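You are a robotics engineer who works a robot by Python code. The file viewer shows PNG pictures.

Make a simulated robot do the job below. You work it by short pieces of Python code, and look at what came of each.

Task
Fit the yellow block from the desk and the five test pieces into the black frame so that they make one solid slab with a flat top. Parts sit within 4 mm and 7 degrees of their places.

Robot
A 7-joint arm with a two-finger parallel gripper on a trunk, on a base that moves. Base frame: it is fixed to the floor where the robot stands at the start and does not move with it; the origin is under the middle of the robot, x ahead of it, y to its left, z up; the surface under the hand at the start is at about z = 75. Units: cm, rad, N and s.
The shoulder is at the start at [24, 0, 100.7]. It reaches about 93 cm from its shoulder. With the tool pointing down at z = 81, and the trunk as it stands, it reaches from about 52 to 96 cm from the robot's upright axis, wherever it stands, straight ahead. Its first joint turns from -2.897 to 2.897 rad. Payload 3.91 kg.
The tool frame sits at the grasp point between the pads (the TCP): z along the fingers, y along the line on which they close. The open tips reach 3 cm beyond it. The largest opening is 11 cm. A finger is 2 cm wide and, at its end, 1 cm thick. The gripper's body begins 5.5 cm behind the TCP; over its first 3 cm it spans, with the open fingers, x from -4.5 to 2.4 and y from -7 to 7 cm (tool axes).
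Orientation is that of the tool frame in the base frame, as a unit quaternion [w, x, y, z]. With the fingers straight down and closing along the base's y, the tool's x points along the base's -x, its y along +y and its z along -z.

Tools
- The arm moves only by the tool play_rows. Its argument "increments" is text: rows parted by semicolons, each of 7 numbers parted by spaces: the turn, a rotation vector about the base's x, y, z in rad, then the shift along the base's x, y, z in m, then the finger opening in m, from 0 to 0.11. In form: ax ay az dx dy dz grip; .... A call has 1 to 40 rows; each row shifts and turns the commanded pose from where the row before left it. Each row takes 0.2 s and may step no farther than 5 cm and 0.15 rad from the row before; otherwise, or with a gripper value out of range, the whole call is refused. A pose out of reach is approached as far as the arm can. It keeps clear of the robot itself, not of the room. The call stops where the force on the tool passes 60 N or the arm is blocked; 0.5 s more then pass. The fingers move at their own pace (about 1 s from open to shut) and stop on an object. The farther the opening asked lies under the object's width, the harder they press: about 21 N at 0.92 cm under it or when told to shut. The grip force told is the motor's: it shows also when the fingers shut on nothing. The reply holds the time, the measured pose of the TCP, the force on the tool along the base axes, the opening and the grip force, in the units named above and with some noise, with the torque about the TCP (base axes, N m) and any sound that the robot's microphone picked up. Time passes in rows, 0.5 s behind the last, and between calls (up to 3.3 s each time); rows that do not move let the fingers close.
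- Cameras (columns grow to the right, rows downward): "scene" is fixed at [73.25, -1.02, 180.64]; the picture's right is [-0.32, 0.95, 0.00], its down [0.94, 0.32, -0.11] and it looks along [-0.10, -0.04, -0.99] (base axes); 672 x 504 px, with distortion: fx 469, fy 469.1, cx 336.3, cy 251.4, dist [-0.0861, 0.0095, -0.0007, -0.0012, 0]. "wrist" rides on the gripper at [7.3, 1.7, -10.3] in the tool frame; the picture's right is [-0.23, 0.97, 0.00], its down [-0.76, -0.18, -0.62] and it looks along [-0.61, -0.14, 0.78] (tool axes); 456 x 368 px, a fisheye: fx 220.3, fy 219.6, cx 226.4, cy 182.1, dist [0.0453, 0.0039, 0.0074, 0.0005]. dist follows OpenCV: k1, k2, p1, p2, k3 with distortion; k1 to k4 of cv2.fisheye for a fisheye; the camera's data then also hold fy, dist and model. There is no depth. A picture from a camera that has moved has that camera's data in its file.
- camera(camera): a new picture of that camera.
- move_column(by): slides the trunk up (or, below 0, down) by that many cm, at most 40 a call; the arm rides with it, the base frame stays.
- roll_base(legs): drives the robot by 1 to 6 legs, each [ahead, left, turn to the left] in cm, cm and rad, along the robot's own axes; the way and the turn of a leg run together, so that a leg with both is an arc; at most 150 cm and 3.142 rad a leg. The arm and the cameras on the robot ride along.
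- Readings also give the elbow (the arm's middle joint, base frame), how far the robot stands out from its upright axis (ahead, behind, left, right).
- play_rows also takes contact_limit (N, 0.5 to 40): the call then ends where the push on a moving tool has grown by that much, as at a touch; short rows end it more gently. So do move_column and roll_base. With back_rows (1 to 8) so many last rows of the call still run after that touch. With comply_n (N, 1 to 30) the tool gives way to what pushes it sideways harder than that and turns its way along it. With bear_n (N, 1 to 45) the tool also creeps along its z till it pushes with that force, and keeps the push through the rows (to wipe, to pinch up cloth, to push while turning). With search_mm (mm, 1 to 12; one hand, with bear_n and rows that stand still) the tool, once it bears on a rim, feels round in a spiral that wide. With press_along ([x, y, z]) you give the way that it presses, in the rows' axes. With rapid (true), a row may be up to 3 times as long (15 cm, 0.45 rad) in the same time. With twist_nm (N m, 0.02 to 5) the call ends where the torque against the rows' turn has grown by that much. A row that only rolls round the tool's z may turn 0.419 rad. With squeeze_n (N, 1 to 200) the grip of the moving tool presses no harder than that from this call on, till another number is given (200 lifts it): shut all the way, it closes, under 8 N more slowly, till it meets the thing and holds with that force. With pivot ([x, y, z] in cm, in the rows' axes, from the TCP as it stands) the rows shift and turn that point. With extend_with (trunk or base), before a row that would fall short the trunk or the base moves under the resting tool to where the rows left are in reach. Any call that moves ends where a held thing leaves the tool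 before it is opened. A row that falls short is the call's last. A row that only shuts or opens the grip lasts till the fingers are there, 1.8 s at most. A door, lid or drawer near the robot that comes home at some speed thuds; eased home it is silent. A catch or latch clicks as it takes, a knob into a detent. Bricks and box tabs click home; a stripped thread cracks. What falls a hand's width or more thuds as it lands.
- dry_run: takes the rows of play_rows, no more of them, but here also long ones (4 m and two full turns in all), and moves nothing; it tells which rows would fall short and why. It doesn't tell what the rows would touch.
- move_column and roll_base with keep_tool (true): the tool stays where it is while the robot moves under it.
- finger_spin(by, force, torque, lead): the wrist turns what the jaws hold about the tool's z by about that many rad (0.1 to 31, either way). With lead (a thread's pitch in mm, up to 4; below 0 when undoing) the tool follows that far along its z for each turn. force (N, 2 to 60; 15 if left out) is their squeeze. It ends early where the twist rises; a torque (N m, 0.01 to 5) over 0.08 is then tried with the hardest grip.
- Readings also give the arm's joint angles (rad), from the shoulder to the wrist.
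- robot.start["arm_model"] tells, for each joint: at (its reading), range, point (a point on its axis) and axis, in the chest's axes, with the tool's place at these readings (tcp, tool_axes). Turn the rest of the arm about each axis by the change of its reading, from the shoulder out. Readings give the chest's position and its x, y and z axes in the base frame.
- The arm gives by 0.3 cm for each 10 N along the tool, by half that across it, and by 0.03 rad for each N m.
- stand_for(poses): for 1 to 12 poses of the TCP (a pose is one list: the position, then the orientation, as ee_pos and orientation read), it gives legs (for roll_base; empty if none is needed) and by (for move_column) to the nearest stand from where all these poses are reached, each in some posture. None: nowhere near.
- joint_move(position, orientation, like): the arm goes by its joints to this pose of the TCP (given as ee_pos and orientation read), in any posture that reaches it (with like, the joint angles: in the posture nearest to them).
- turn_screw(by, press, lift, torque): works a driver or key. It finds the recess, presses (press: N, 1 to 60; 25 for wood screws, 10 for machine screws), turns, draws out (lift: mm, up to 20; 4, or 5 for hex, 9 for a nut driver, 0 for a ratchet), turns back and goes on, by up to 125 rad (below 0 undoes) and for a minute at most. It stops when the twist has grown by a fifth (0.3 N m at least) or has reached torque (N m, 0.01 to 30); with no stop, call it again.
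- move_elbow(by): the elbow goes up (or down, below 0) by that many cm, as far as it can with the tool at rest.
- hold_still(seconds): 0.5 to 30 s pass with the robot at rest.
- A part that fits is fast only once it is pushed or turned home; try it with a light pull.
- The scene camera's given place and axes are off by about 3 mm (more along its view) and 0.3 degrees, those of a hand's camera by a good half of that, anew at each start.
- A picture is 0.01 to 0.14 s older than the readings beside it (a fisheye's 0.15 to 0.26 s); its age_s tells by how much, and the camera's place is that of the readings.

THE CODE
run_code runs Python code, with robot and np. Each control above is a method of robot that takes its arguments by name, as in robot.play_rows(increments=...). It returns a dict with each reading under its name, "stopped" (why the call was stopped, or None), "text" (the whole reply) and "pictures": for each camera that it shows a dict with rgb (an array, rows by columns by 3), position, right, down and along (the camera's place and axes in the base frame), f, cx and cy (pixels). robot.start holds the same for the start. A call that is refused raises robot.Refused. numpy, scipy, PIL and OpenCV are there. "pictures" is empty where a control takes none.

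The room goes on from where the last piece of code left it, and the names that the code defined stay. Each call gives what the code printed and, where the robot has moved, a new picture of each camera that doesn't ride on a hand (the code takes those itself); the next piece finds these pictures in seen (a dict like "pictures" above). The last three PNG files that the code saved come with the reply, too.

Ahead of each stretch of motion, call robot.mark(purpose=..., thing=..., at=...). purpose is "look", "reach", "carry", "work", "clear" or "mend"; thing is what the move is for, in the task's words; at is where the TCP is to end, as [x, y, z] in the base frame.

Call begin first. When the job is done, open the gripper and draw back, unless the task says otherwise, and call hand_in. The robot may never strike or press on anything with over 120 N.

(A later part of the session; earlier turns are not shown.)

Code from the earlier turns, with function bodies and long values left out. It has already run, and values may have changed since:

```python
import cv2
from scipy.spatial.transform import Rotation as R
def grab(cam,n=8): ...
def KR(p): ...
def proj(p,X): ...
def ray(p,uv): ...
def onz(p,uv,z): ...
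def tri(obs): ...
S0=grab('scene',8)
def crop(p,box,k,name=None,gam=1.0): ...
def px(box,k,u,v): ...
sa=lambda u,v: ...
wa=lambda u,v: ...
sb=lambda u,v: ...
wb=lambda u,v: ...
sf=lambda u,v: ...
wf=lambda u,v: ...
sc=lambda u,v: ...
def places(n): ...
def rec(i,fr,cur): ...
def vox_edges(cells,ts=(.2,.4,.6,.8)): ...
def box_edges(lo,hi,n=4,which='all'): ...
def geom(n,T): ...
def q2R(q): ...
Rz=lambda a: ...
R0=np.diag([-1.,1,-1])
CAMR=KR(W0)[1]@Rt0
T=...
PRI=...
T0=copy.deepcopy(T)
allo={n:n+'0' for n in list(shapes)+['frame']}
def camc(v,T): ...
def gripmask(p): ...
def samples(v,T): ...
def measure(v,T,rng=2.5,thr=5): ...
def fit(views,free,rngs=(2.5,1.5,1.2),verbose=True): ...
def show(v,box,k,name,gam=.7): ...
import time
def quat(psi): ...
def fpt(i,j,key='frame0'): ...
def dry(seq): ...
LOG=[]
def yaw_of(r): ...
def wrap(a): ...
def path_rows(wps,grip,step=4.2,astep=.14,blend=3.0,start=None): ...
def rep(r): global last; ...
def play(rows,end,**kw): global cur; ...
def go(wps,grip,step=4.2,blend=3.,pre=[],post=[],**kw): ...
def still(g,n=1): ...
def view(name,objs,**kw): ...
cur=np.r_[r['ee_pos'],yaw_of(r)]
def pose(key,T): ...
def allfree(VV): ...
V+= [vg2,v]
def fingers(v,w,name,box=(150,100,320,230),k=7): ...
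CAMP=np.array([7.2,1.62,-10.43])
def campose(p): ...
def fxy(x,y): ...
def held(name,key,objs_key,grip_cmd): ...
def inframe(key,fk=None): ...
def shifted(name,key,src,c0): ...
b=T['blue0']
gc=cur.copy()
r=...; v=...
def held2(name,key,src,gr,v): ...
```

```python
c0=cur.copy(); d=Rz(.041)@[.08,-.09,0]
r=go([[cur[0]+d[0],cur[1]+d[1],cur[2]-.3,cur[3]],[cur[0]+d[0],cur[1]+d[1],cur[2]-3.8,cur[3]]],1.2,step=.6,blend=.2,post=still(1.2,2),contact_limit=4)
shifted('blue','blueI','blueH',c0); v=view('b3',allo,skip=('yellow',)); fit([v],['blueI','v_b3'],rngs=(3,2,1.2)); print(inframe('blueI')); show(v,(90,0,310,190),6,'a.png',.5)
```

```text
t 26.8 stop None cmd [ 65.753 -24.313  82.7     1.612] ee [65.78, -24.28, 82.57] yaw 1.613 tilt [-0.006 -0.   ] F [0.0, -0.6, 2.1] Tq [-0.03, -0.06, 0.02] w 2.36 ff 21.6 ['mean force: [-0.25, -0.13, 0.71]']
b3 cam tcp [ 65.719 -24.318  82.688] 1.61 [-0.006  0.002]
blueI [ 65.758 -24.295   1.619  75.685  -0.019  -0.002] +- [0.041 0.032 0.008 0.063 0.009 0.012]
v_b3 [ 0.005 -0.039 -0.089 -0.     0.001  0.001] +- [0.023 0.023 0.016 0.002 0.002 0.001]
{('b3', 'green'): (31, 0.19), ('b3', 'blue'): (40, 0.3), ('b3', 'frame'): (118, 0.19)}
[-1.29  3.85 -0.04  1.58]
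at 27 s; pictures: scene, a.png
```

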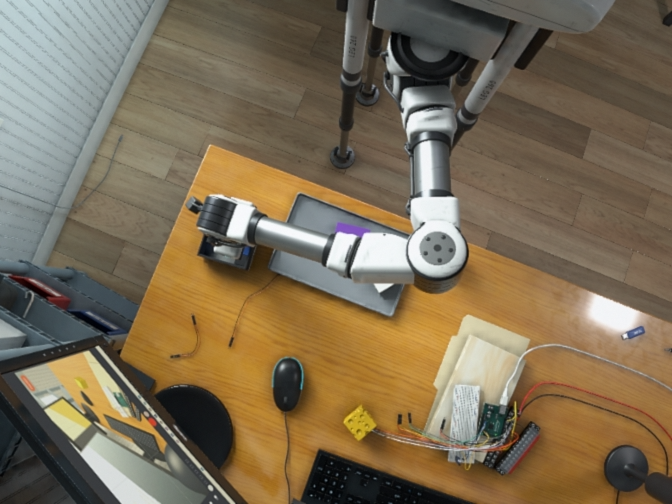

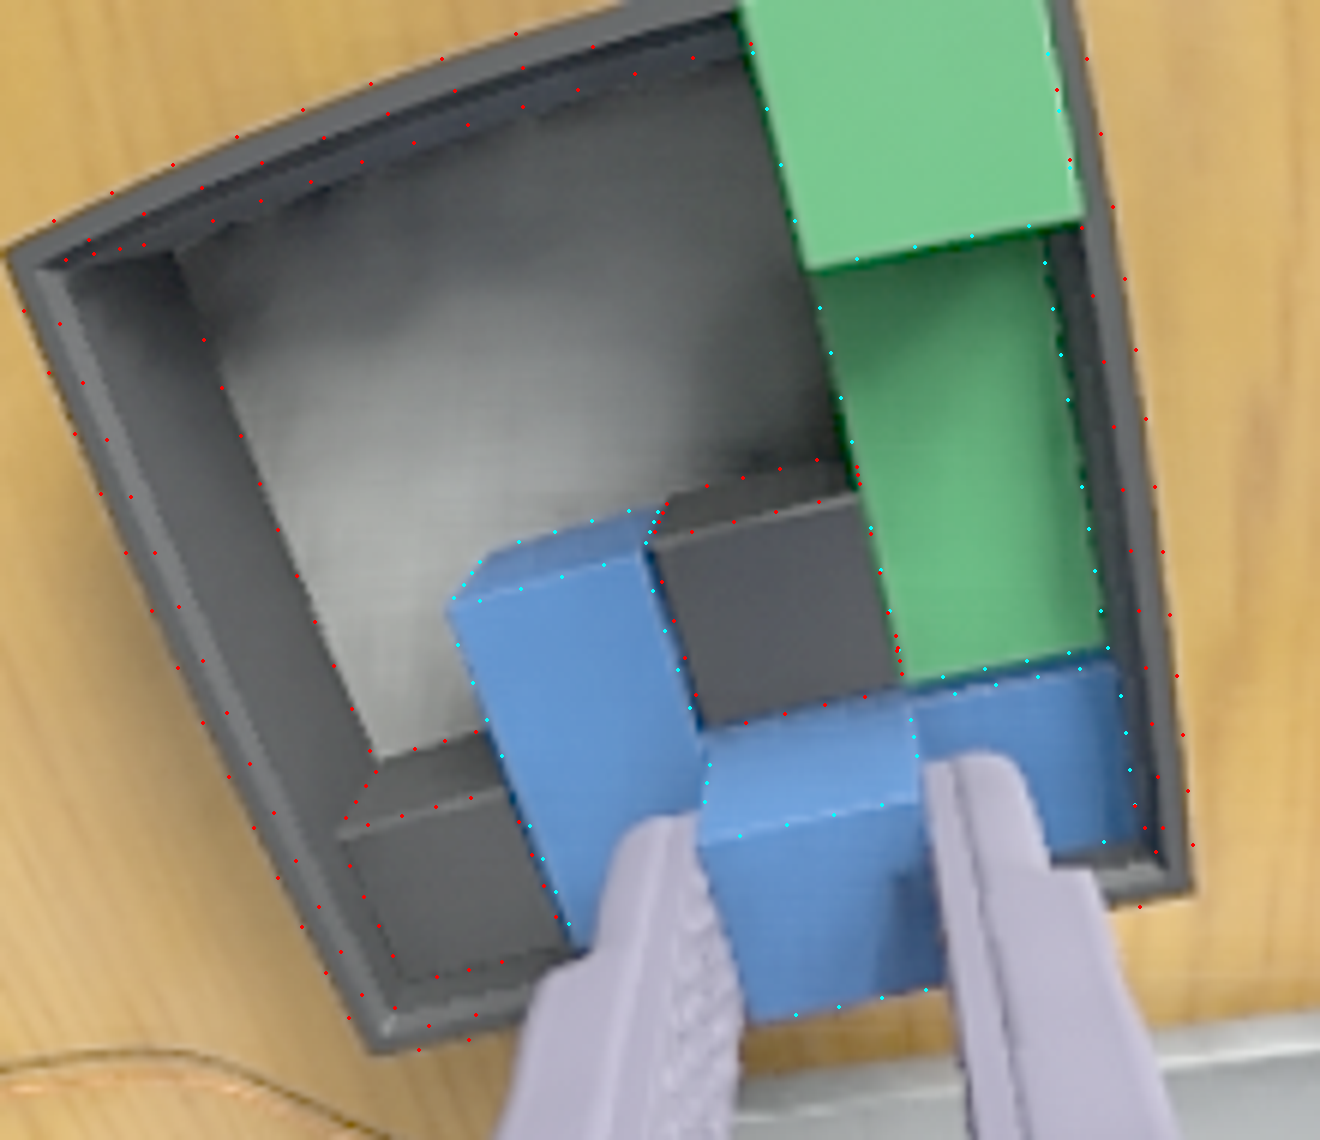

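```python
V.append(v); b=T['red0']
def settle(name,src):
    k=name+'F'; T[k]=T[src][:4].copy(); T0[k]=T[k].copy(); PRI[k]=np.array([.3,.3,.05,.1]); allo[name]=k
settle('blue','blueI')
wps=[[cur[0],cur[1],87.8,cur[3]],[b[0],b[1],87.8,b[2]],[b[0],b[1],85,b[2]]]
dr=dry(wps+[[b[0],b[1],81.8,b[2]],[b[0],b[1],88.7,b[2]],[*fxy(3.87,-2.6),88.7,3.183],[*fxy(3.87,-2.6),82.4,3.183]])['text']; print(dr)
if 'every row' in dr:
    robot.mark(purpose='clear',thing='blue test piece',at=[cur[0],cur[1],86])
    r=play(still(3.4),cur)
    robot.mark(purpose='reach',thing='red test piece',at=[b[0],b[1],81.8])
    rows=path_rows(wps,7,blend=2.5); rows=[' '.join(x.split()[:6]+['0.034']) for x in rows[:2]]+rows[2:]
    r=play(rows+still(7,2),wps[-1])
    v=view('r1',allo,skip=('yellow','frame','green','blue')); show(v,(0,0,456,260),3,'a.png'); fit([v],['v_r1'])
```

```text
every row is in reach
t 27.6 stop None cmd [ 65.753 -24.313  82.7     1.612] ee [65.79, -24.28, 82.57] yaw 1.613 tilt [-0.006 -0.   ] F [0.2, 0.2, 0.2] Tq [0.02, 0.02, 0.02] w 3.35 ff 0.0 ['mean force: [-0.01, 0.28, 0.35]']
t 31.1 stop None cmd [55.363 18.755 85.     0.664] ee [55.14, 18.87, 84.87] yaw 0.668 tilt [-0.001  0.008] F [0.1, -0.5, 0.6] Tq [0.0, -0.02, -0.04] w 6.95 ff 0.0 ['mean force: [0.05, -0.03, -0.41]']
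r1 cam tcp [55.064 18.907 84.646] 0.665 [0.001 0.01 ]
v_r1 [-0.008 -0.089  0.215 -0.006 -0.003 -0.002] +- [0.026 0.029 0.027 0.001 0.001 0.001]
{('r1', 'red'): (63, 0.16), ('r1', 'purple'): (49, 0.28), ('r1', 'white'): (35, 0.27)}
at 31 s; pictures: scene, a.png
```

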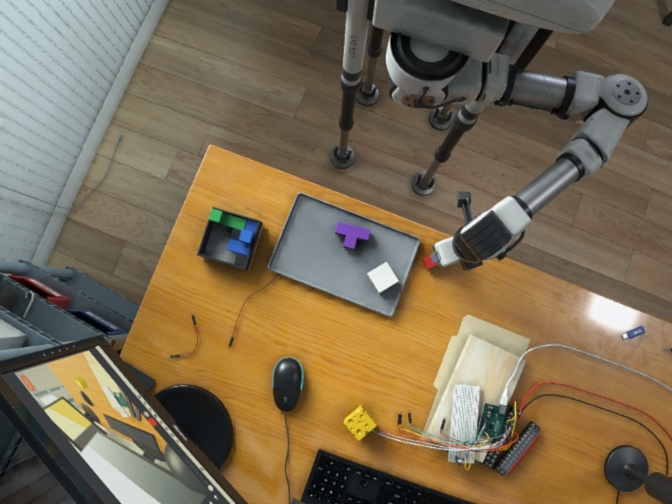

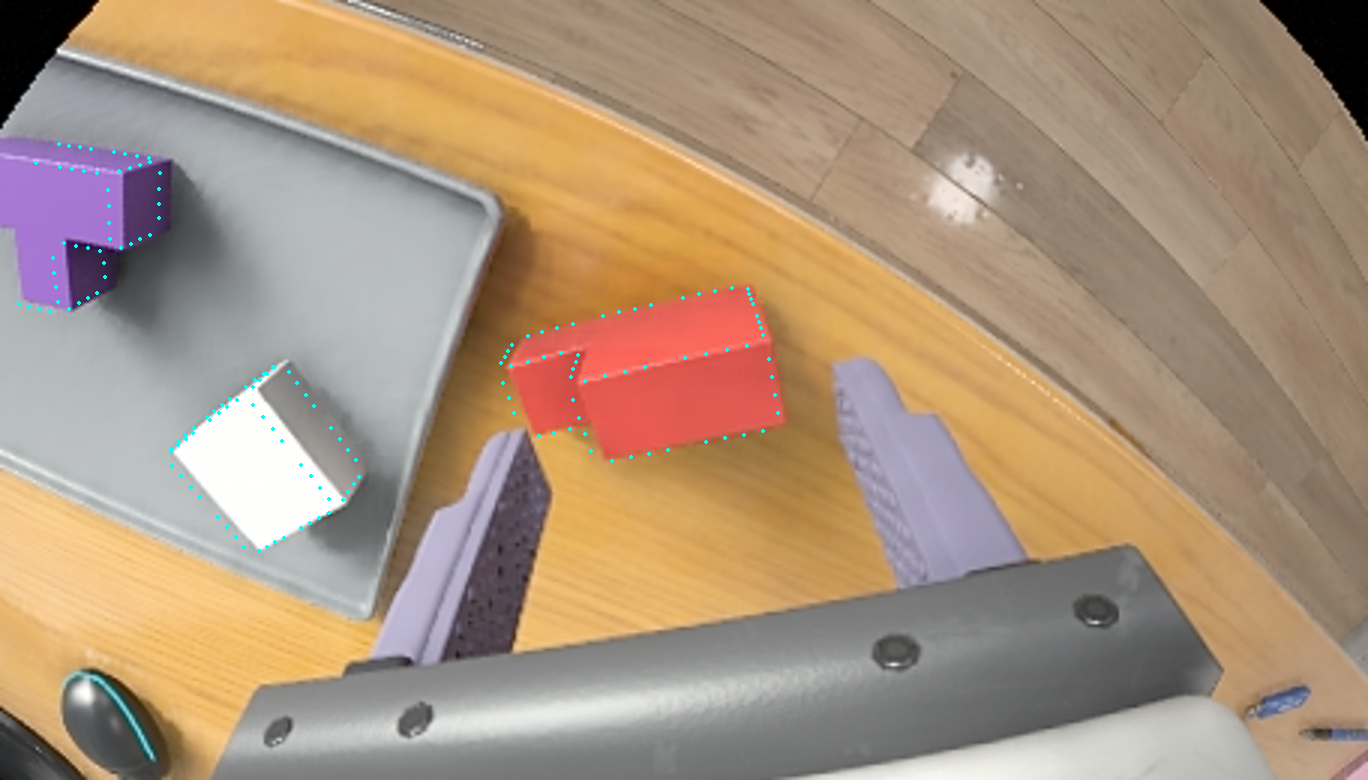

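```python
VP=np.array([.1,.1,.12,.004,.004,.003])
_view=view
def view(name,objs,**kw):
    v=_view(name,objs,**kw); PRI[v['key']]=VP; return v
for k in PRI:
    if k.startswith('v_') and k!='v_g1': PRI[k]=VP
def tcp_est(v):
    d=T[v['key']]; p=v['pic']; M=R.from_rotvec(d[3:]).as_matrix()@KR(p)[1].T@CAMR
    return np.r_[p['position']+d[:3]-M@CAMP,np.arctan2((M@R0.T)[1,0],(M@R0.T)[0,0])]
V.append(v); fit([v],['v_r1','red0'],rngs=(3,2,1.2)); e=tcp_est(v); b=T['red0']; print(e,b)
tgt=[cur[0]+b[0]-e[0],cur[1]+b[1]-e[1],cur[2]+81.85-e[2],cur[3]+wrap(b[2]-e[3])]; print(tgt)
assert np.hypot(tgt[0]-cur[0],tgt[1]-cur[1])<.6
r=go([tgt],7,step=2.5,post=still(3.7)); gr=r
if 4.6<r['gripper_width']<5.2:
    xy=fxy(3.9,-2.6); fy=T['frame0'][2]+np.pi
    robot.mark(purpose='carry',thing='red test piece',at=[*xy,82.4])
    r=go([[cur[0],cur[1],89.5,cur[3]],[*xy,89.5,fy],[*xy,86.6,fy]],3.7,step=4,blend=1.8,post=still(3.7,2))
    v=view('r2',allo,skip=('yellow',)); held2('red','redH','red0',gr,v); show(v,(0,0,456,260),3,'a.png',.55)
```

```text
v_r1 [-0.012 -0.076  0.31  -0.006 -0.001 -0.001] +- [0.057 0.055 0.042 0.002 0.002 0.002]
red0 [55.337 18.776  0.67 ] +- [0.041 0.027 0.005]
{('r1', 'red'): (62, 0.14), ('r1', 'purple'): (49, 0.16), ('r1', 'white'): (35, 0.34)}
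[55.07 18.76 84.94  0.66] [55.34 18.78  0.67]
[np.float64(55.63483939692453), np.float64(18.766461716795927), np.float64(81.90614765981056), np.float64(0.6706862401458555)]
t 33.2 stop None cmd [55.635 18.766 81.906  0.671] ee [55.5, 18.74, 81.84] yaw 0.677 tilt [-0.003  0.008] F [-0.5, -1.2, -0.1] Tq [-0.01, -0.01, 0.0] w 4.91 ff 20.5 []
t 38.3 stop None cmd [ 71.204 -30.522  86.6     3.183] ee [71.2, -30.64, 86.63] yaw -3.102 tilt [-0.006 -0.004] F [0.1, 0.2, -0.4] Tq [0.03, 0.0, -0.01] w 4.91 ff 20.6 ['mean force: [0.26, -0.11, -1.0]']
r2 cam tcp [ 71.278 -30.653  86.512] -3.106 [-0.007 -0.004]
at 38 s; pictures: scene, a.png
```

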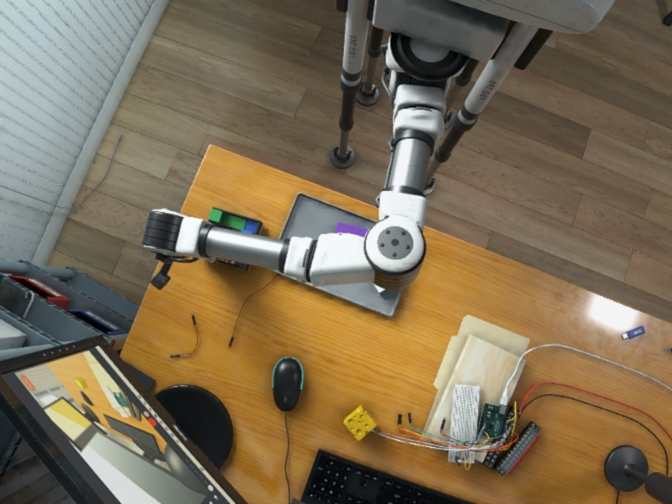

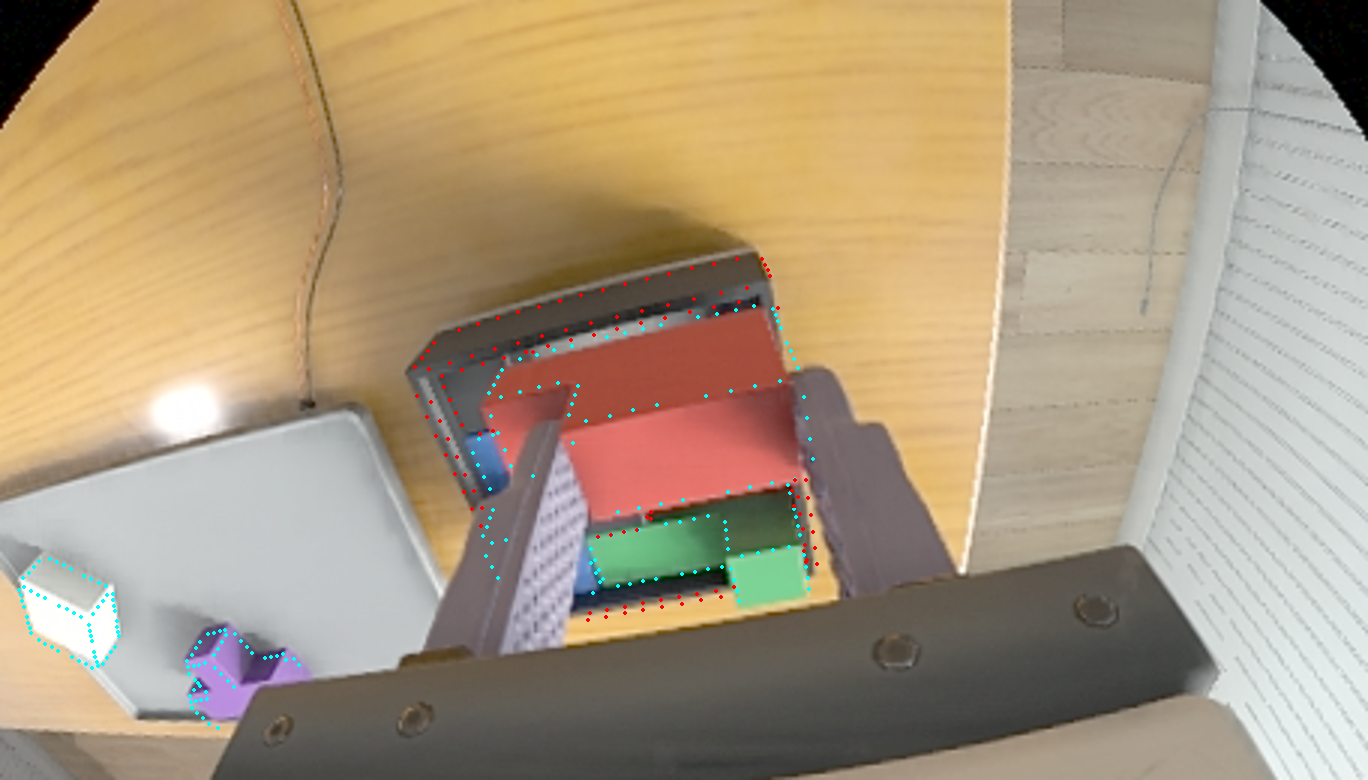

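```python
def geomask(v):
    p=v['pic']; w=v['r']['gripper_width']; M=KR(p)[1].T@CAMR; t=p['position']-M@CAMP
    m=np.zeros(p['rgb'].shape[:2],np.uint8)
    for s in(-1,1):
        for (y0,y1,z0,z1) in((0,1.05,0,3),(0,1.7,-6,1.3)):
            P=np.array([[x,s*(w/2+y),z] for x in(-1,1) for y in(y0,y1) for z in np.linspace(z0,z1,5)])
            cv2.fillConvexPoly(m,cv2.convexHull(proj(p,P@M.T+t).round().astype(np.int32)),1)
    cv2.fillPoly(m,[np.array([[84,226],[140,222],[250,204],[385,177],[415,215],[456,368],[30,368]])],1)
    return cv2.dilate(m,np.ones((5,5)))>0
for u in V[2:]+[v]:
    if u['name']!='g2': u['mask']=geomask(u)
def view(name,objs,**kw):
    v=_view(name,objs,**kw); PRI[v['key']]=VP; v['mask']=geomask(v); return v
T['redH'][:2]+=[-.15,.2]; T0['redH']=T['redH'].copy()
fit([v],['redH','v_r2'],rngs=(3.5,2,1.2))
V.append(v); t0=time.time(); fit(V,allfree(V),rngs=(1.5,1.2)); print(time.time()-t0); print(inframe('redH'),inframe('blueF'),inframe('greenF'))
show(v,(125,70,295,215),8,'a.png',.5)
```

```text
redH [ 71.182 -30.681   3.188  79.753   0.004   0.   ] +- [0.032 0.033 0.006 0.066 0.009 0.006]
v_r2 [ 0.022 -0.242 -0.084  0.01   0.006  0.003] +- [0.038 0.021 0.04  0.001 0.002 0.001]
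{('r2', 'red'): (42, 0.21), ('r2', 'green'): (28, 0.27), ('r2', 'blue'): (4, 0.19), ('r2', 'purple'): (51, 0.18), ('r2', 'white'): (53, 0.17), ('r2', 'frame'): (78, 0.23)}
c [2.543] +- [0.006]
g [0.058] +- [0.004]
h [2.484] +- [0.012]
fdim [5.222 5.565 4.097 0.667 1.225 3.119 2.557] +- [0.012 0.012 0.049 0.052 0.006 0.05  0.008]
ydim [4.965 4.662 4.787] +- [0.106 0.061 0.141]
zd [74.954] +- [0.069]
zt [0.483] +- [0.022]
cs [ 0.043  0.03   0.091 -0.001 -0.001 -0.001] +- [0.235 0.245 0.193 0.002 0.002 0.002]
cw [-0.086  0.11   0.056  0.001 -0.     0.001] +- [0.048 0.06  0.069 0.001 0.001 0.002]
yellow0 [95.666 11.938 -0.555] +- [0.107 0.096 0.019]
red0 [55.307 18.878  0.668] +- [0.077 0.078 0.004]
green0 [67.056 -6.799 -0.037] +- [0.059 0.053 0.009]
blue0 [69.446 18.276  0.047] +- [0.076 0.074 0.003]
purple0 [58.132 -2.591  0.094] +- [0.053 0.053 0.003]
white0 [64.477  6.812 -0.707] +- [0.061 0.06  0.003]
frame0 [ 67.17  -28.021   0.041] +- [0.044 0.045 0.002]
v_W0 [-0.01  -0.08   0.027 -0.    -0.002 -0.   ] +- [0.08  0.073 0.067 0.002 0.002 0.001]
green1 [66.192 -8.018 -0.036] +- [0.051 0.05  0.005]
v_g1 [-0.028 -0.02   0.216  0.002  0.001  0.002] +- [0.053 0.048 0.046 0.002 0.002 0.001]
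green2 [ 62.273 -13.427   0.01 ] +- [0.047 0.051 0.004]
v_g2 [-0.018  0.072 -0.05  -0.001  0.001  0.   ] +- [0.048 0.044 0.046 0.002 0.002 0.001]
green3 [ 62.301 -13.43    0.018] +- [0.049 0.048 0.005]
v_g3 [ 0.07   0.073  0.013  0.002  0.001 -0.   ] +- [0.05  0.048 0.047 0.002 0.002 0.001]
greenH [ 63.31  -31.928   0.041  79.728   0.004  -0.003] +- [0.058 0.052 0.006 0.078 0.009 0.006]
v_g4 [-0.026  0.034  0.006  0.002  0.001 -0.   ] +- [0.06  0.07  0.057 0.003 0.003 0.002]
greenI [ 63.527 -32.043   0.039  75.702   0.001   0.005] +- [0.09  0.06  0.011 0.089 0.012 0.012]
v_g5 [-0.029 -0.096 -0.035  0.     0.001 -0.001] +- [0.058 0.067 0.052 0.003 0.003 0.002]
v_b1 [ 0.032  0.03  -0.102  0.001  0.005 -0.001] +- [0.067 0.065 0.054 0.002 0.003 0.001]
greenF [ 63.595 -32.036   0.038  75.684] +- [0.047 0.05  0.004 0.059]
blueH [ 65.64  -24.147   1.613  79.386  -0.011   0.003] +- [0.046 0.048 0.005 0.064 0.006 0.007]
v_b2 [-0.004  0.045  0.02   0.004 -0.002 -0.001] +- [0.064 0.064 0.049 0.003 0.003 0.002]
blueI [ 65.722 -24.234   1.621  75.643  -0.018  -0.003] +- [0.06  0.056 0.008 0.081 0.01  0.013]
v_b3 [ 0.018 -0.003 -0.095  0.003 -0.     0.001] +- [0.06  0.059 0.046 0.003 0.003 0.002]
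v_r1 [ 0.014 -0.062  0.213 -0.003 -0.    -0.001] +- [0.068 0.07  0.059 0.002 0.003 0.002]
redH [ 71.164 -30.63    3.187  79.783   0.001   0.001] +- [0.056 0.054 0.006 0.073 0.009 0.006]
blueF [ 65.711 -24.242   1.623  75.692] +- [0.126 0.147 0.043 0.095]
v_r2 [-0.021 -0.03   0.003  0.004  0.006  0.002] +- [0.074 0.072 0.058 0.002 0.002 0.001]
{('S0', 'yellow'): (32, 0.18), ('S0', 'red'): (52, 0.14), ('S0', 'green'): (24, 0.09), ('S0', 'blue'): (37, 0.12), ('S0', 'purple'): (28, 0.19), ('S0', 'white'): (24, 0.24), ('S0', 'frame'): (52, 0.17), ('W0', 'red'): (67, 0.13), ('W0', 'green'): (45, 0.14), ('W0', 'blue'): (67, 0.13), ('W0', 'purple'): (28, 0.15), ('W0', 'white'): (25, 0.06), ('W0', 'frame'): (88, 0.17), ('g1', 'green'): (64, 0.17), ('g1', 'blue'): (60, 0.19), ('g1', 'purple'): (15, 0.27), ('g1', 'white'): (36, 0.15), ('g1', 'frame'): (111, 0.19), ('g2', 'green'): (64, 0.26), ('g2', 'blue'): (14, 0.27), ('g2', 'purple'): (21, 0.18), ('g2', 'white'): (49, 0.14), ('g2', 'frame'): (121, 0.18), ('g3', 'green'): (61, 0.26), ('g3', 'blue'): (16, 0.23), ('g3', 'purple'): (46, 0.34), ('g3', 'white'): (44, 0.14), ('g3', 'frame'): (127, 0.17), ('g4', 'green'): (47, 0.14), ('g4', 'frame'): (122, 0.19), ('g5', 'green'): (19, 0.1), ('g5', 'frame'): (122, 0.21), ('b1', 'red'): (4, 0.02), ('b1', 'blue'): (79, 0.13), ('b1', 'purple'): (26, 0.11), ('b1', 'white'): (58, 0.14), ('b2', 'green'): (28, 0.15), ('b2', 'blue'): (61, 0.11), ('b2', 'frame'): (109, 0.17), ('b3', 'green'): (31, 0.16), ('b3', 'blue'): (38, 0.33), ('b3', 'frame'): (108, 0.13), ('r1', 'red'): (62, 0.14), ('r1', 'purple'): (49, 0.14), ('r1', 'white'): (35, 0.33), ('r2', 'red'): (43, 0.22), ('r2', 'green'): (24, 0.21), ('r2', 'blue'): (3, 0.01), ('r2', 'purple'): (52, 0.12), ('r2', 'white'): (53, 0.14), ('r2', 'frame'):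 (74, 0.2)}
27.550462007522583
[ 3.88 -2.77  4.16 -3.14] [-1.3   3.84  0.07  1.58] [-3.74 -3.86  0.06 -0.  ]
at 38 s; pictures: a.png
```

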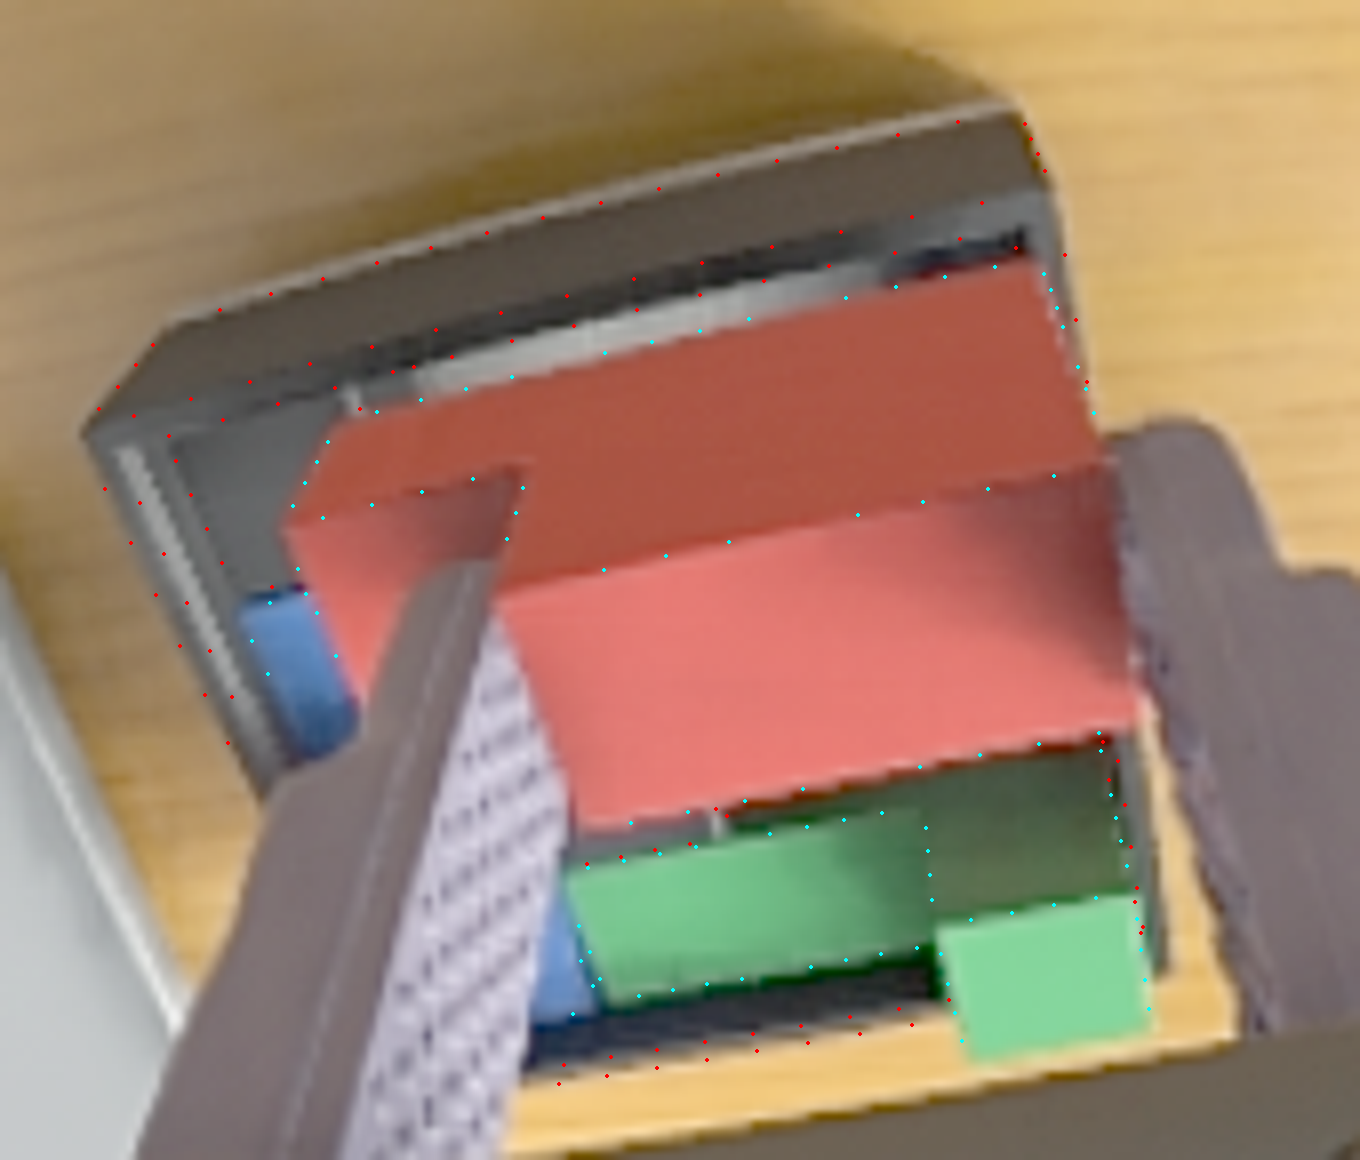

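```python
c0=cur.copy(); d=Rz(.041)@[0,.14,0]
r=go([[cur[0]+d[0],cur[1]+d[1],cur[2]-.5,cur[3]-.003],[cur[0]+d[0],cur[1]+d[1],cur[2]-4.15,cur[3]-.003]],3.7,step=.6,blend=.2,post=still(3.7,2),contact_limit=4)
shifted('red','redI','redH',c0); v=view('r3',allo,skip=('yellow',)); fit([v],['redI','v_r3'],rngs=(3,2,1.2)); print(inframe('redI')); show(v,(100,60,310,225),6,'a.png',.5)
```

```text
t 41.0 stop stopped in row 11: the force on the tool changed by as much as was asked; the commanded pose now lies on the row's line, as far along as the tool got cmd [ 71.04  -30.45   82.6     3.182] ee [71.04, -30.45, 82.6] yaw -3.102 tilt [-0.006 -0.004] F [0.6, 0.6, 0.2] Tq [-0.06, -0.01, -0.01] w 4.91 ff 21.3 []
r3 cam tcp [ 71.263 -30.514  82.642] -3.104 [-0.007 -0.006]
redI [ 71.207 -30.467   3.189  75.791   0.001  -0.007] +- [0.077 0.073 0.014 0.07  0.017 0.012]
v_r3 [-0.033 -0.039 -0.11   0.005  0.004 -0.001] +- [0.034 0.02  0.036 0.001 0.002 0.001]
{('r3', 'red'): (20, 0.12), ('r3', 'green'): (14, 0.16), ('r3', 'blue'): (3, 0.04), ('r3', 'purple'): (42, 0.18), ('r3', 'white'): (32, 0.16), ('r3', 'frame'): (76, 0.21)}
[ 3.93 -2.61  0.17 -3.14]
at 41 s; pictures: scene, a.png
```

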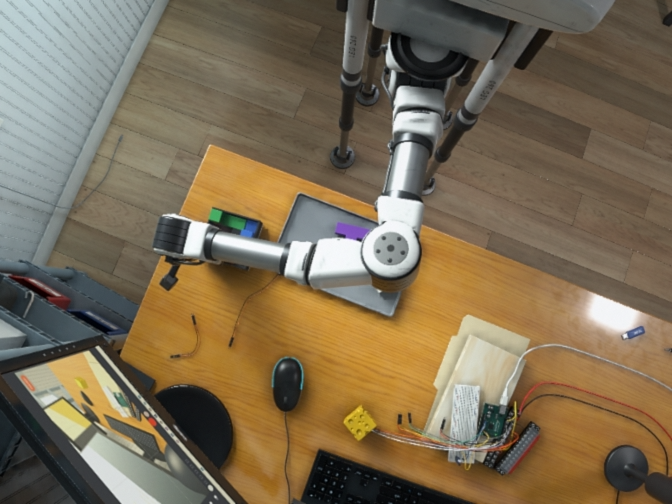

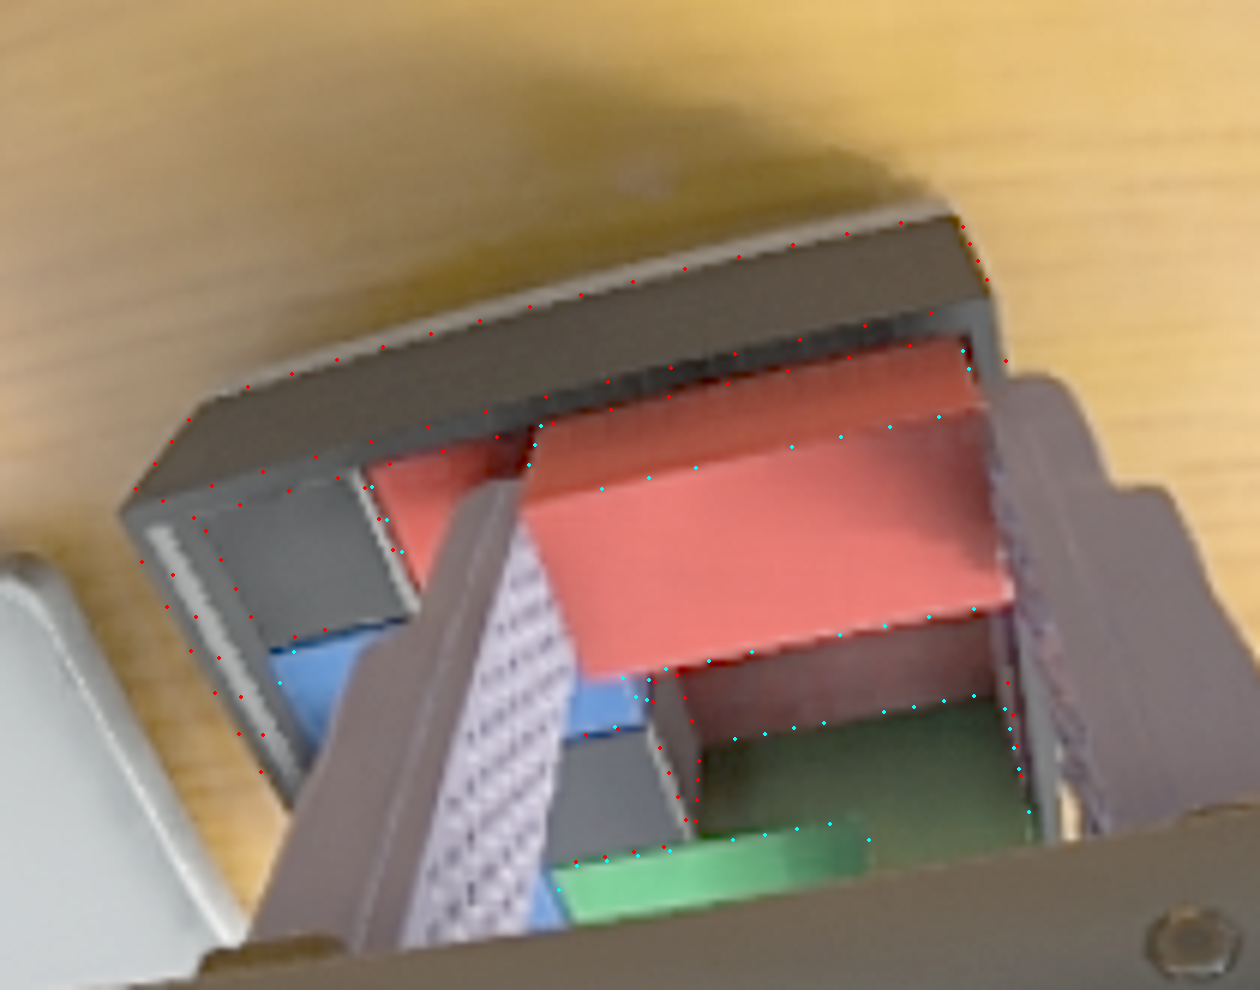

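```python
V.append(v); settle('red','redI'); T['redF'][3]=T0['redF'][3]=75.7
print(onz(S0,[(105,337),(245,500)],86),onz(S0,[(0,362),(85,504)],115))
b=T['yellow0']; py=b[2]+1.5*np.pi
wps=[[cur[0],cur[1],89,cur[3]],[b[0],b[1],89,py],[b[0],b[1],86,py]]
print(dry(wps+[[b[0],b[1],81.5,py],[b[0],b[1],89.5,py],[*fxy(0,-2.6),89.5,3.183],[*fxy(0,-2.6),82.4,3.183]])['text'])
```

```text
[[ 95.01 -43.35  86.  ]
 [115.78  -5.61  86.  ]] [[ 97.07 -44.07 115.  ]
 [111.2  -25.17 115.  ]]
every row is in reach
at 41 s; pictures: scene
```

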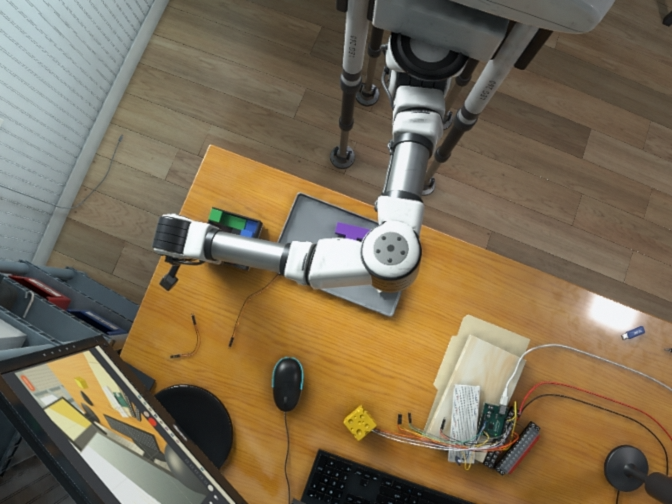

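```python
robot.mark(purpose='clear',thing='red test piece',at=[cur[0],cur[1],86])
r=play(still(5.9),cur)
robot.mark(purpose='reach',thing='yellow block',at=[b[0],b[1],81.6])
rows=path_rows(wps,7.2,blend=2.8); rows=[' '.join(x.split()[:6]+['0.059']) for x in rows[:2]]+rows[2:]
r=play(rows+still(7.2,2),wps[-1])
v=view('y1',allo,skip=('frame','green','blue','red')); show(v,(0,0,456,260),3,'a.png'); crop(v['pic'],(170,60,290,180),9,'b.png')
S1=grab('scene',8); vs=dict(name='S1',pic=S1,objs=dict(allo),skip=('yellow','white','purple')); show(vs,(190,198,280,278),12,'c.png',.6)
```

```text
t 41.8 stop None cmd [ 71.04  -30.45   82.6     3.182] ee [71.04, -30.45, 82.6] yaw -3.104 tilt [-0.006 -0.004] F [0.0, 0.4, 0.4] Tq [0.02, 0.02, -0.02] w 5.9 ff 0.0 ['mean force: [-0.23, 0.32, 0.26]']
t 45.7 stop None cmd [95.666 11.938 86.     4.158] ee [95.89, 11.94, 85.9] yaw -2.122 tilt [-0.    -0.012] F [0.6, 0.1, 0.8] Tq [-0.02, 0.0, 0.04] w 7.22 ff 0.1 ['mean force: [-0.01, 0.03, 0.07]']
y1 cam tcp [95.979 11.901 86.054] -2.125 [-0.002 -0.014]
at 46 s; pictures: scene, a.png, b.png, c.png
```

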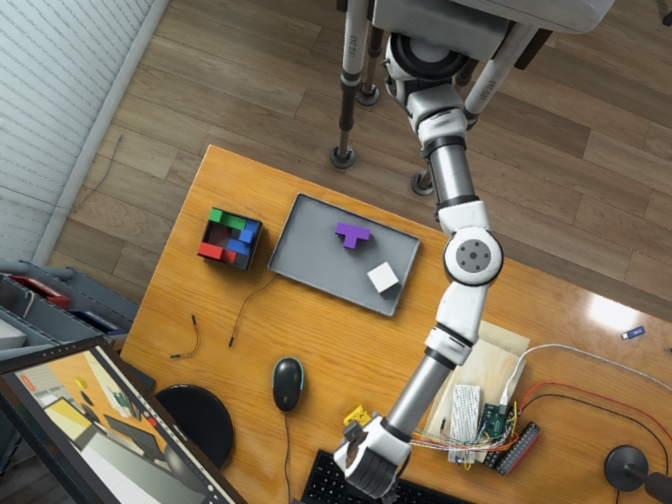

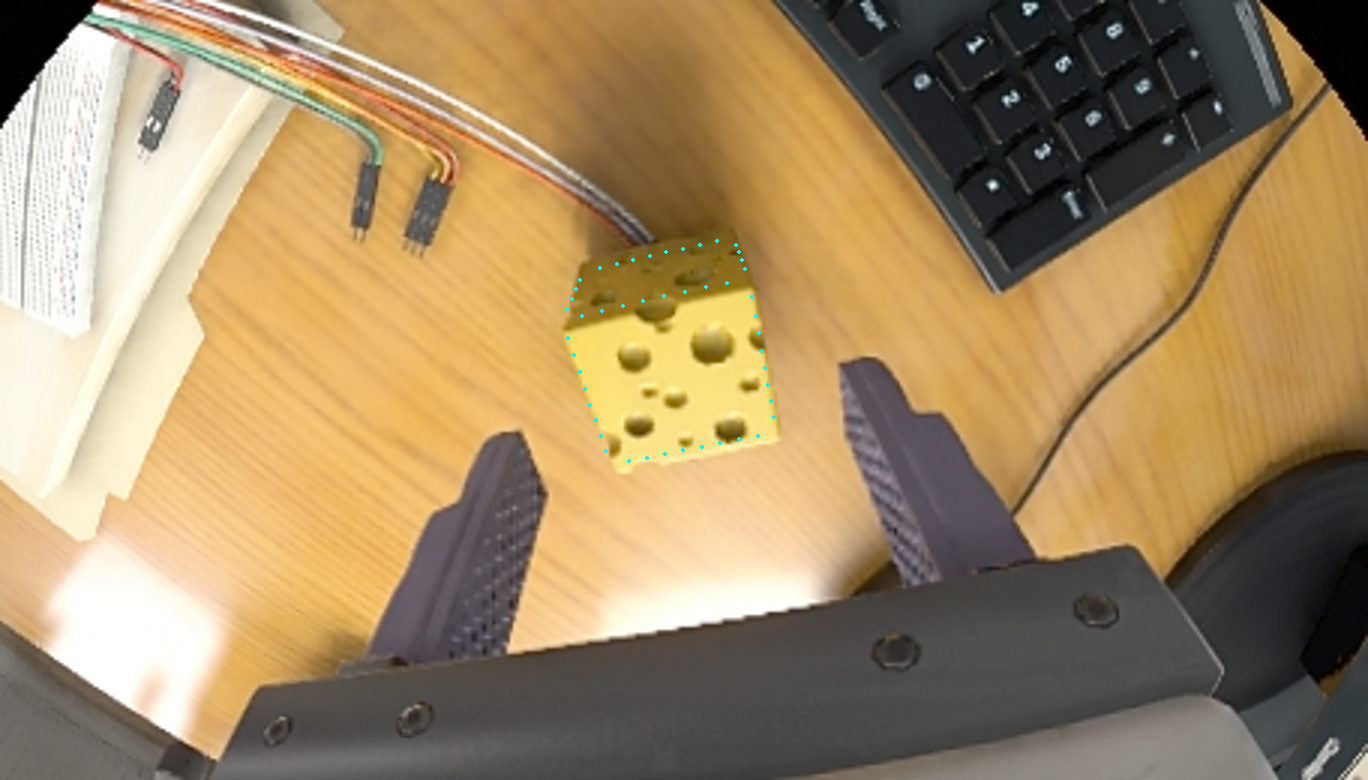

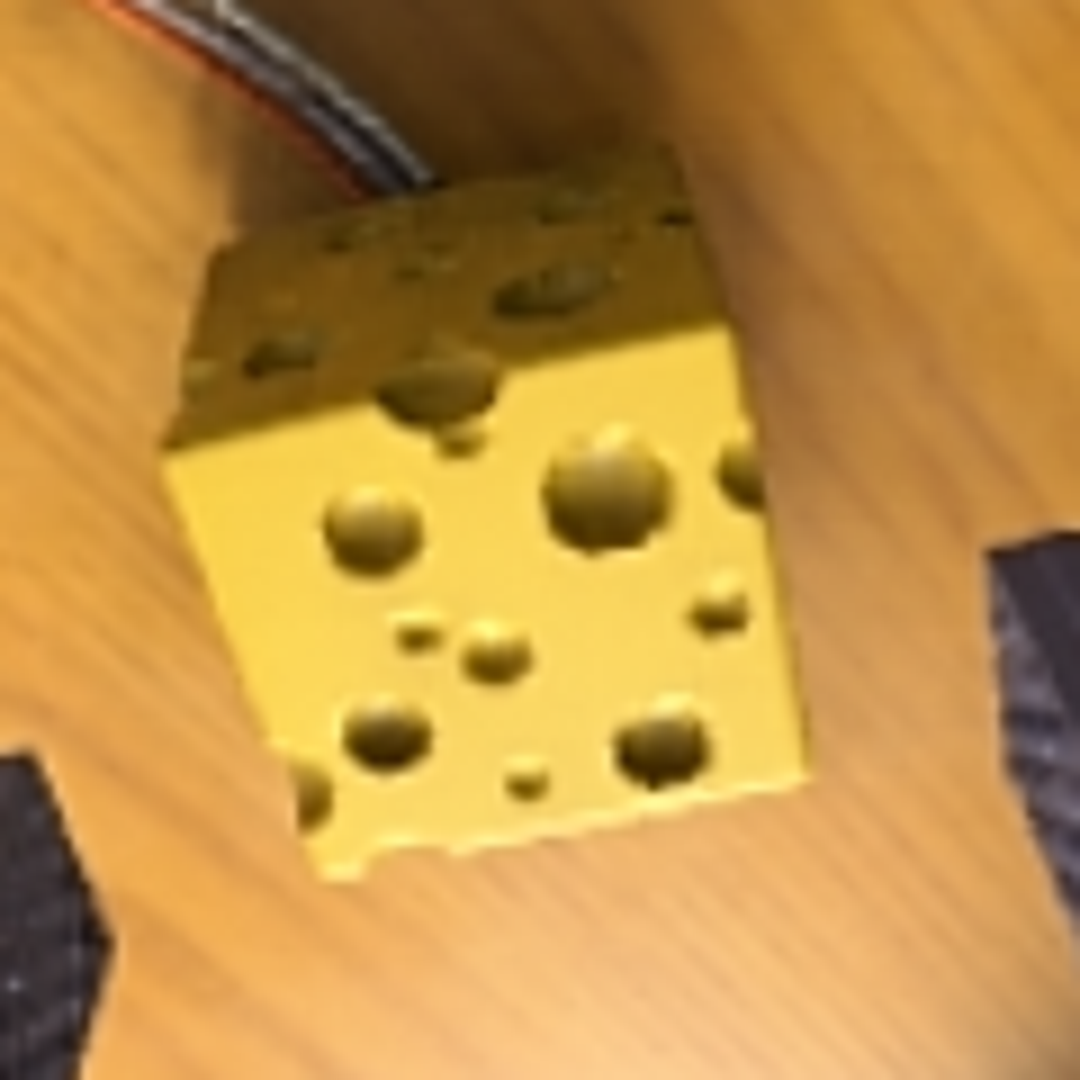

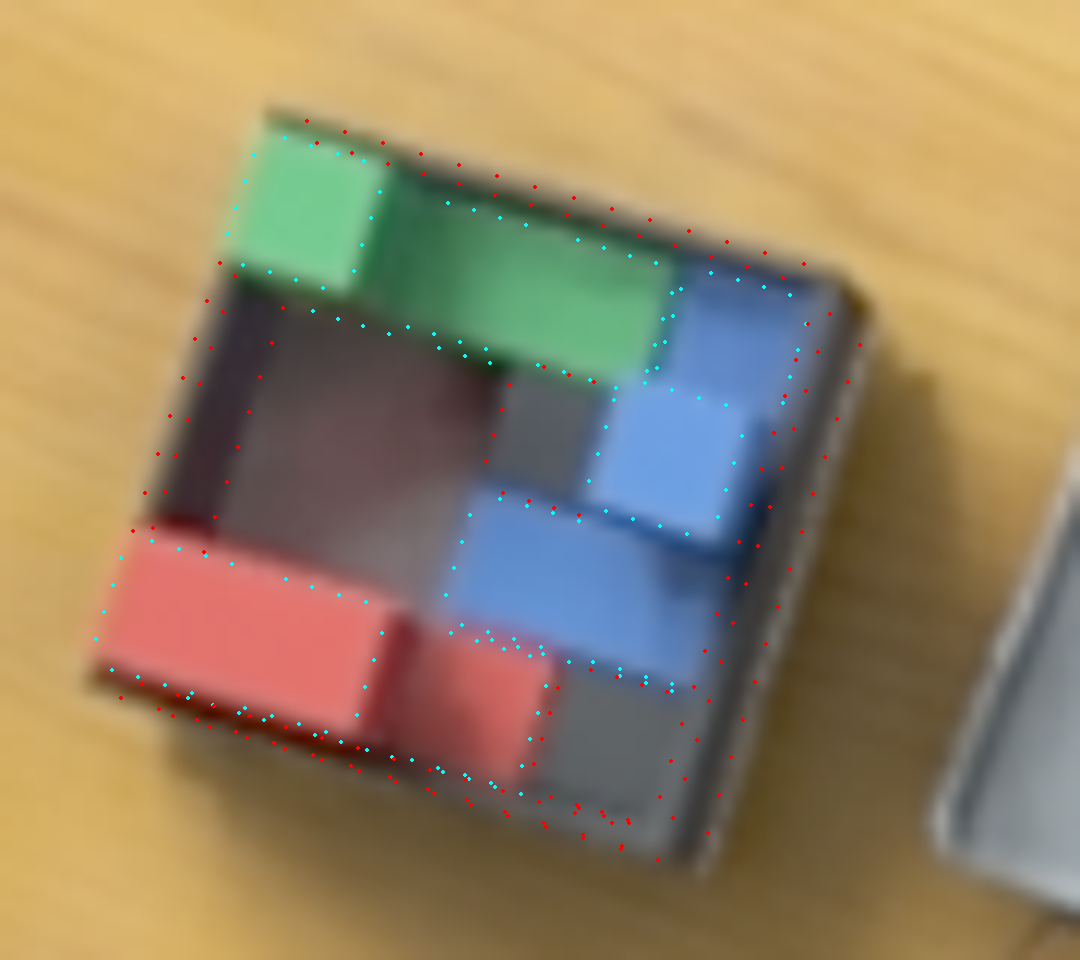

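```python
yc=lambda u,w:px((170,60),9,u,w); p=camc(v,T); ps=camc(V[0],T)
for a,b_ in[((537,368),(163,452)),((388,492),(728,322)),((268,345),(808,778)),((410,228),(325,885)),((390,412),(607,490)),((452,367),(373,530)),((416,293),(387,733)),((324,330),(662,742))]: print(*tri([(ps,sc(*a)),(p,yc(*b_))]))
c=onz(p,[yc(163,452),yc(728,322),yc(808,778),yc(325,885)],80.0); print(c,np.linalg.norm(c-np.roll(c,1,0),axis=1),c.mean(0)); print(onz(p,[yc(215,250),yc(672,140)],75))
T['ydim']=np.array([5.,5.,5.]);T0['ydim']=T['ydim'].copy(); T['yellow0'][:2]=c.mean(0)[:2]
fit([v],['yellow0','ydim','v_y1'],rngs=(2.5,1.5,1.2)); show(v,(170,60,290,180),9,'a.png'); print(tcp_est(v))
```

```text
[94.73 15.14 80.16] [array([-0.4,  0.1]), array([-1.1, -0.3])]
[98.96 12.52 80.21] [array([-0.1,  0.1]), array([-0.3,  0. ])]
[96.45  8.39 79.7 ] [array([ 0., -0.]), array([ 0., -0.])]
[92.33 10.94 79.94] [array([ 0., -0.]), array([0.1, 0. ])]
[97.09 11.97 79.76] [array([-0.1,  0. ]), array([-0.2, -0. ])]
[95.41 13.16 79.88] [array([ 0.1, -0. ]), array([0.3, 0. ])]
[93.92 11.63 79.78] [array([-0.,  0.]), array([-0.1, -0. ])]
[95.65  9.65 79.61] [array([-0.1,  0.1]), array([-0.3, -0. ])]
[[94.7  15.04 80.  ]
 [98.95 12.44 80.  ]
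 [96.53  8.55 80.  ]
 [92.36 10.97 80.  ]] [4.7  4.98 4.59 4.82] [95.63 11.75 80.  ]
[[94.97 15.49 75.  ]
 [99.27 12.89 75.  ]]
yellow0 [95.632 11.833 -0.555] +- [0.137 0.14  0.011]
ydim [4.989 4.978 4.954] +- [0.057 0.077 0.131]
v_y1 [-0.   -0.    0.01 -0.    0.    0.  ] +- [0.1   0.1   0.116 0.004 0.004 0.003]
{('y1', 'yellow'): (35, 0.28)}
[95.98 11.9  86.07 -2.12]
at 46 s; pictures: a.png
```

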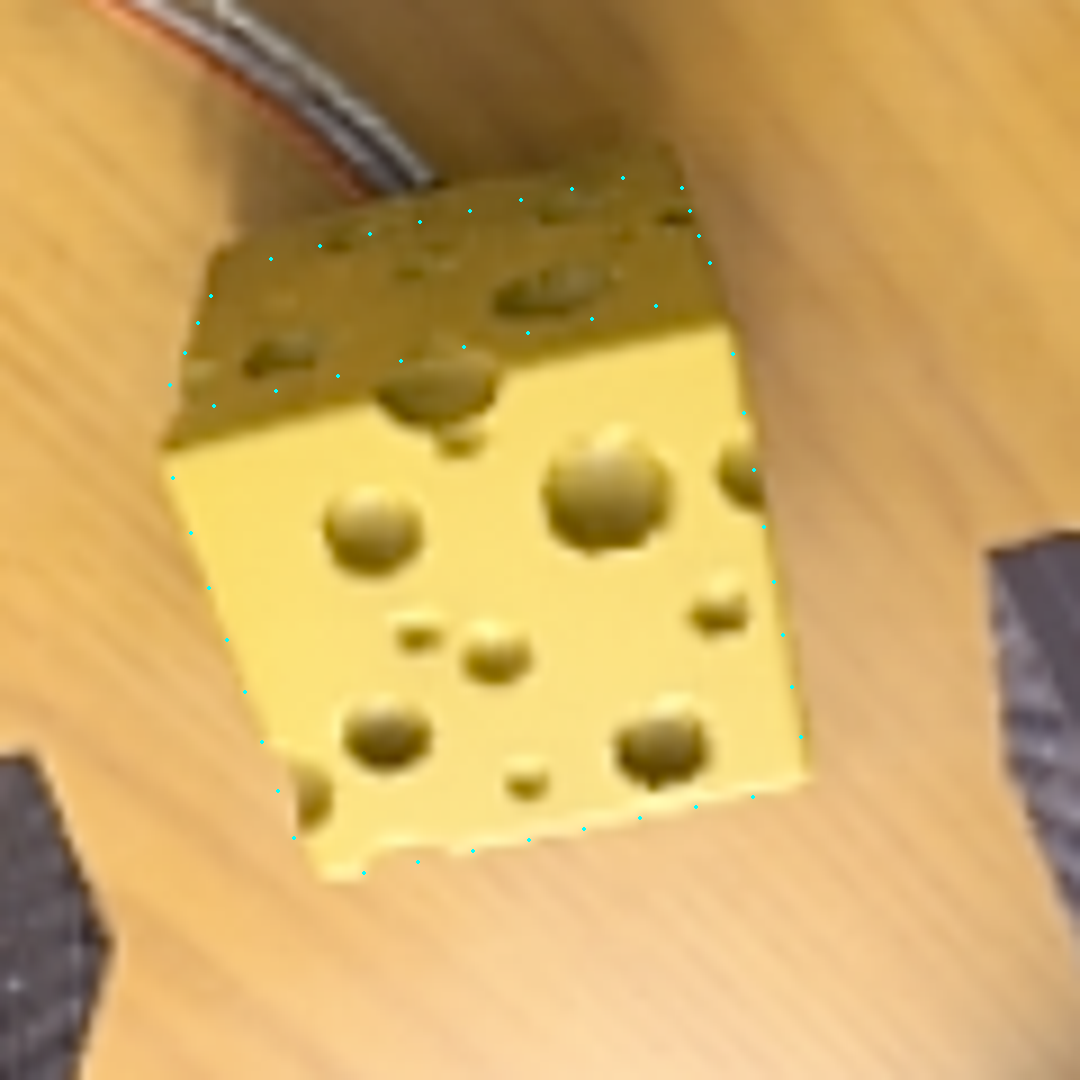

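```python
ax=np.array([np.cos(-.555),np.sin(-.555)])
T['yellow1']=np.array([95.85,12.1,-.555,75.15,*(0.085*ax)]); T0['yellow1']=T['yellow1'].copy(); PRI['yellow1']=np.array([.5,.5,.1,.15,.06,.06])
T['ydim']=np.array([4.95,4.8,4.85]);T0['ydim']=T['ydim'].copy(); PRI['ydim']=np.array([.2,.2,.2])
allo['yellow']='yellow1'; v['objs']['yellow']='yellow1'; V[0]['objs']['yellow']='yellow1'
vy0=dict(name='S0y',pic=S0,objs={'yellow':'yellow1'})
fit([v,vy0],['yellow1','ydim','v_y1'],rngs=(2.5,1.5,1.2)); show(v,(170,60,290,180),9,'a.png'); show(vy0,(335,395,395,450),16,'b.png',1); print(tcp_est(v))
t,M=pose('yellow1',T); print(M[:,2],t+M[:,2]*T['ydim'][2])
```

```text
yellow1 [95.879 12.209 -0.551 75.15   0.102 -0.073] +- [0.074 0.057 0.008 0.133 0.011 0.014]
ydim [4.926 4.94  4.87 ] +- [0.049 0.076 0.131]
v_y1 [-0.036  0.006 -0.011  0.     0.001 -0.   ] +- [0.071 0.072 0.116 0.003 0.004 0.003]
{('y1', 'yellow'): (42, 0.18), ('S0y', 'yellow'): (16, 0.07)}
[95.93 11.91 86.05 -2.12]
[-0.07 -0.1   0.99] [95.52 11.71 79.98]
at 46 s; pictures: a.png, b.png
```

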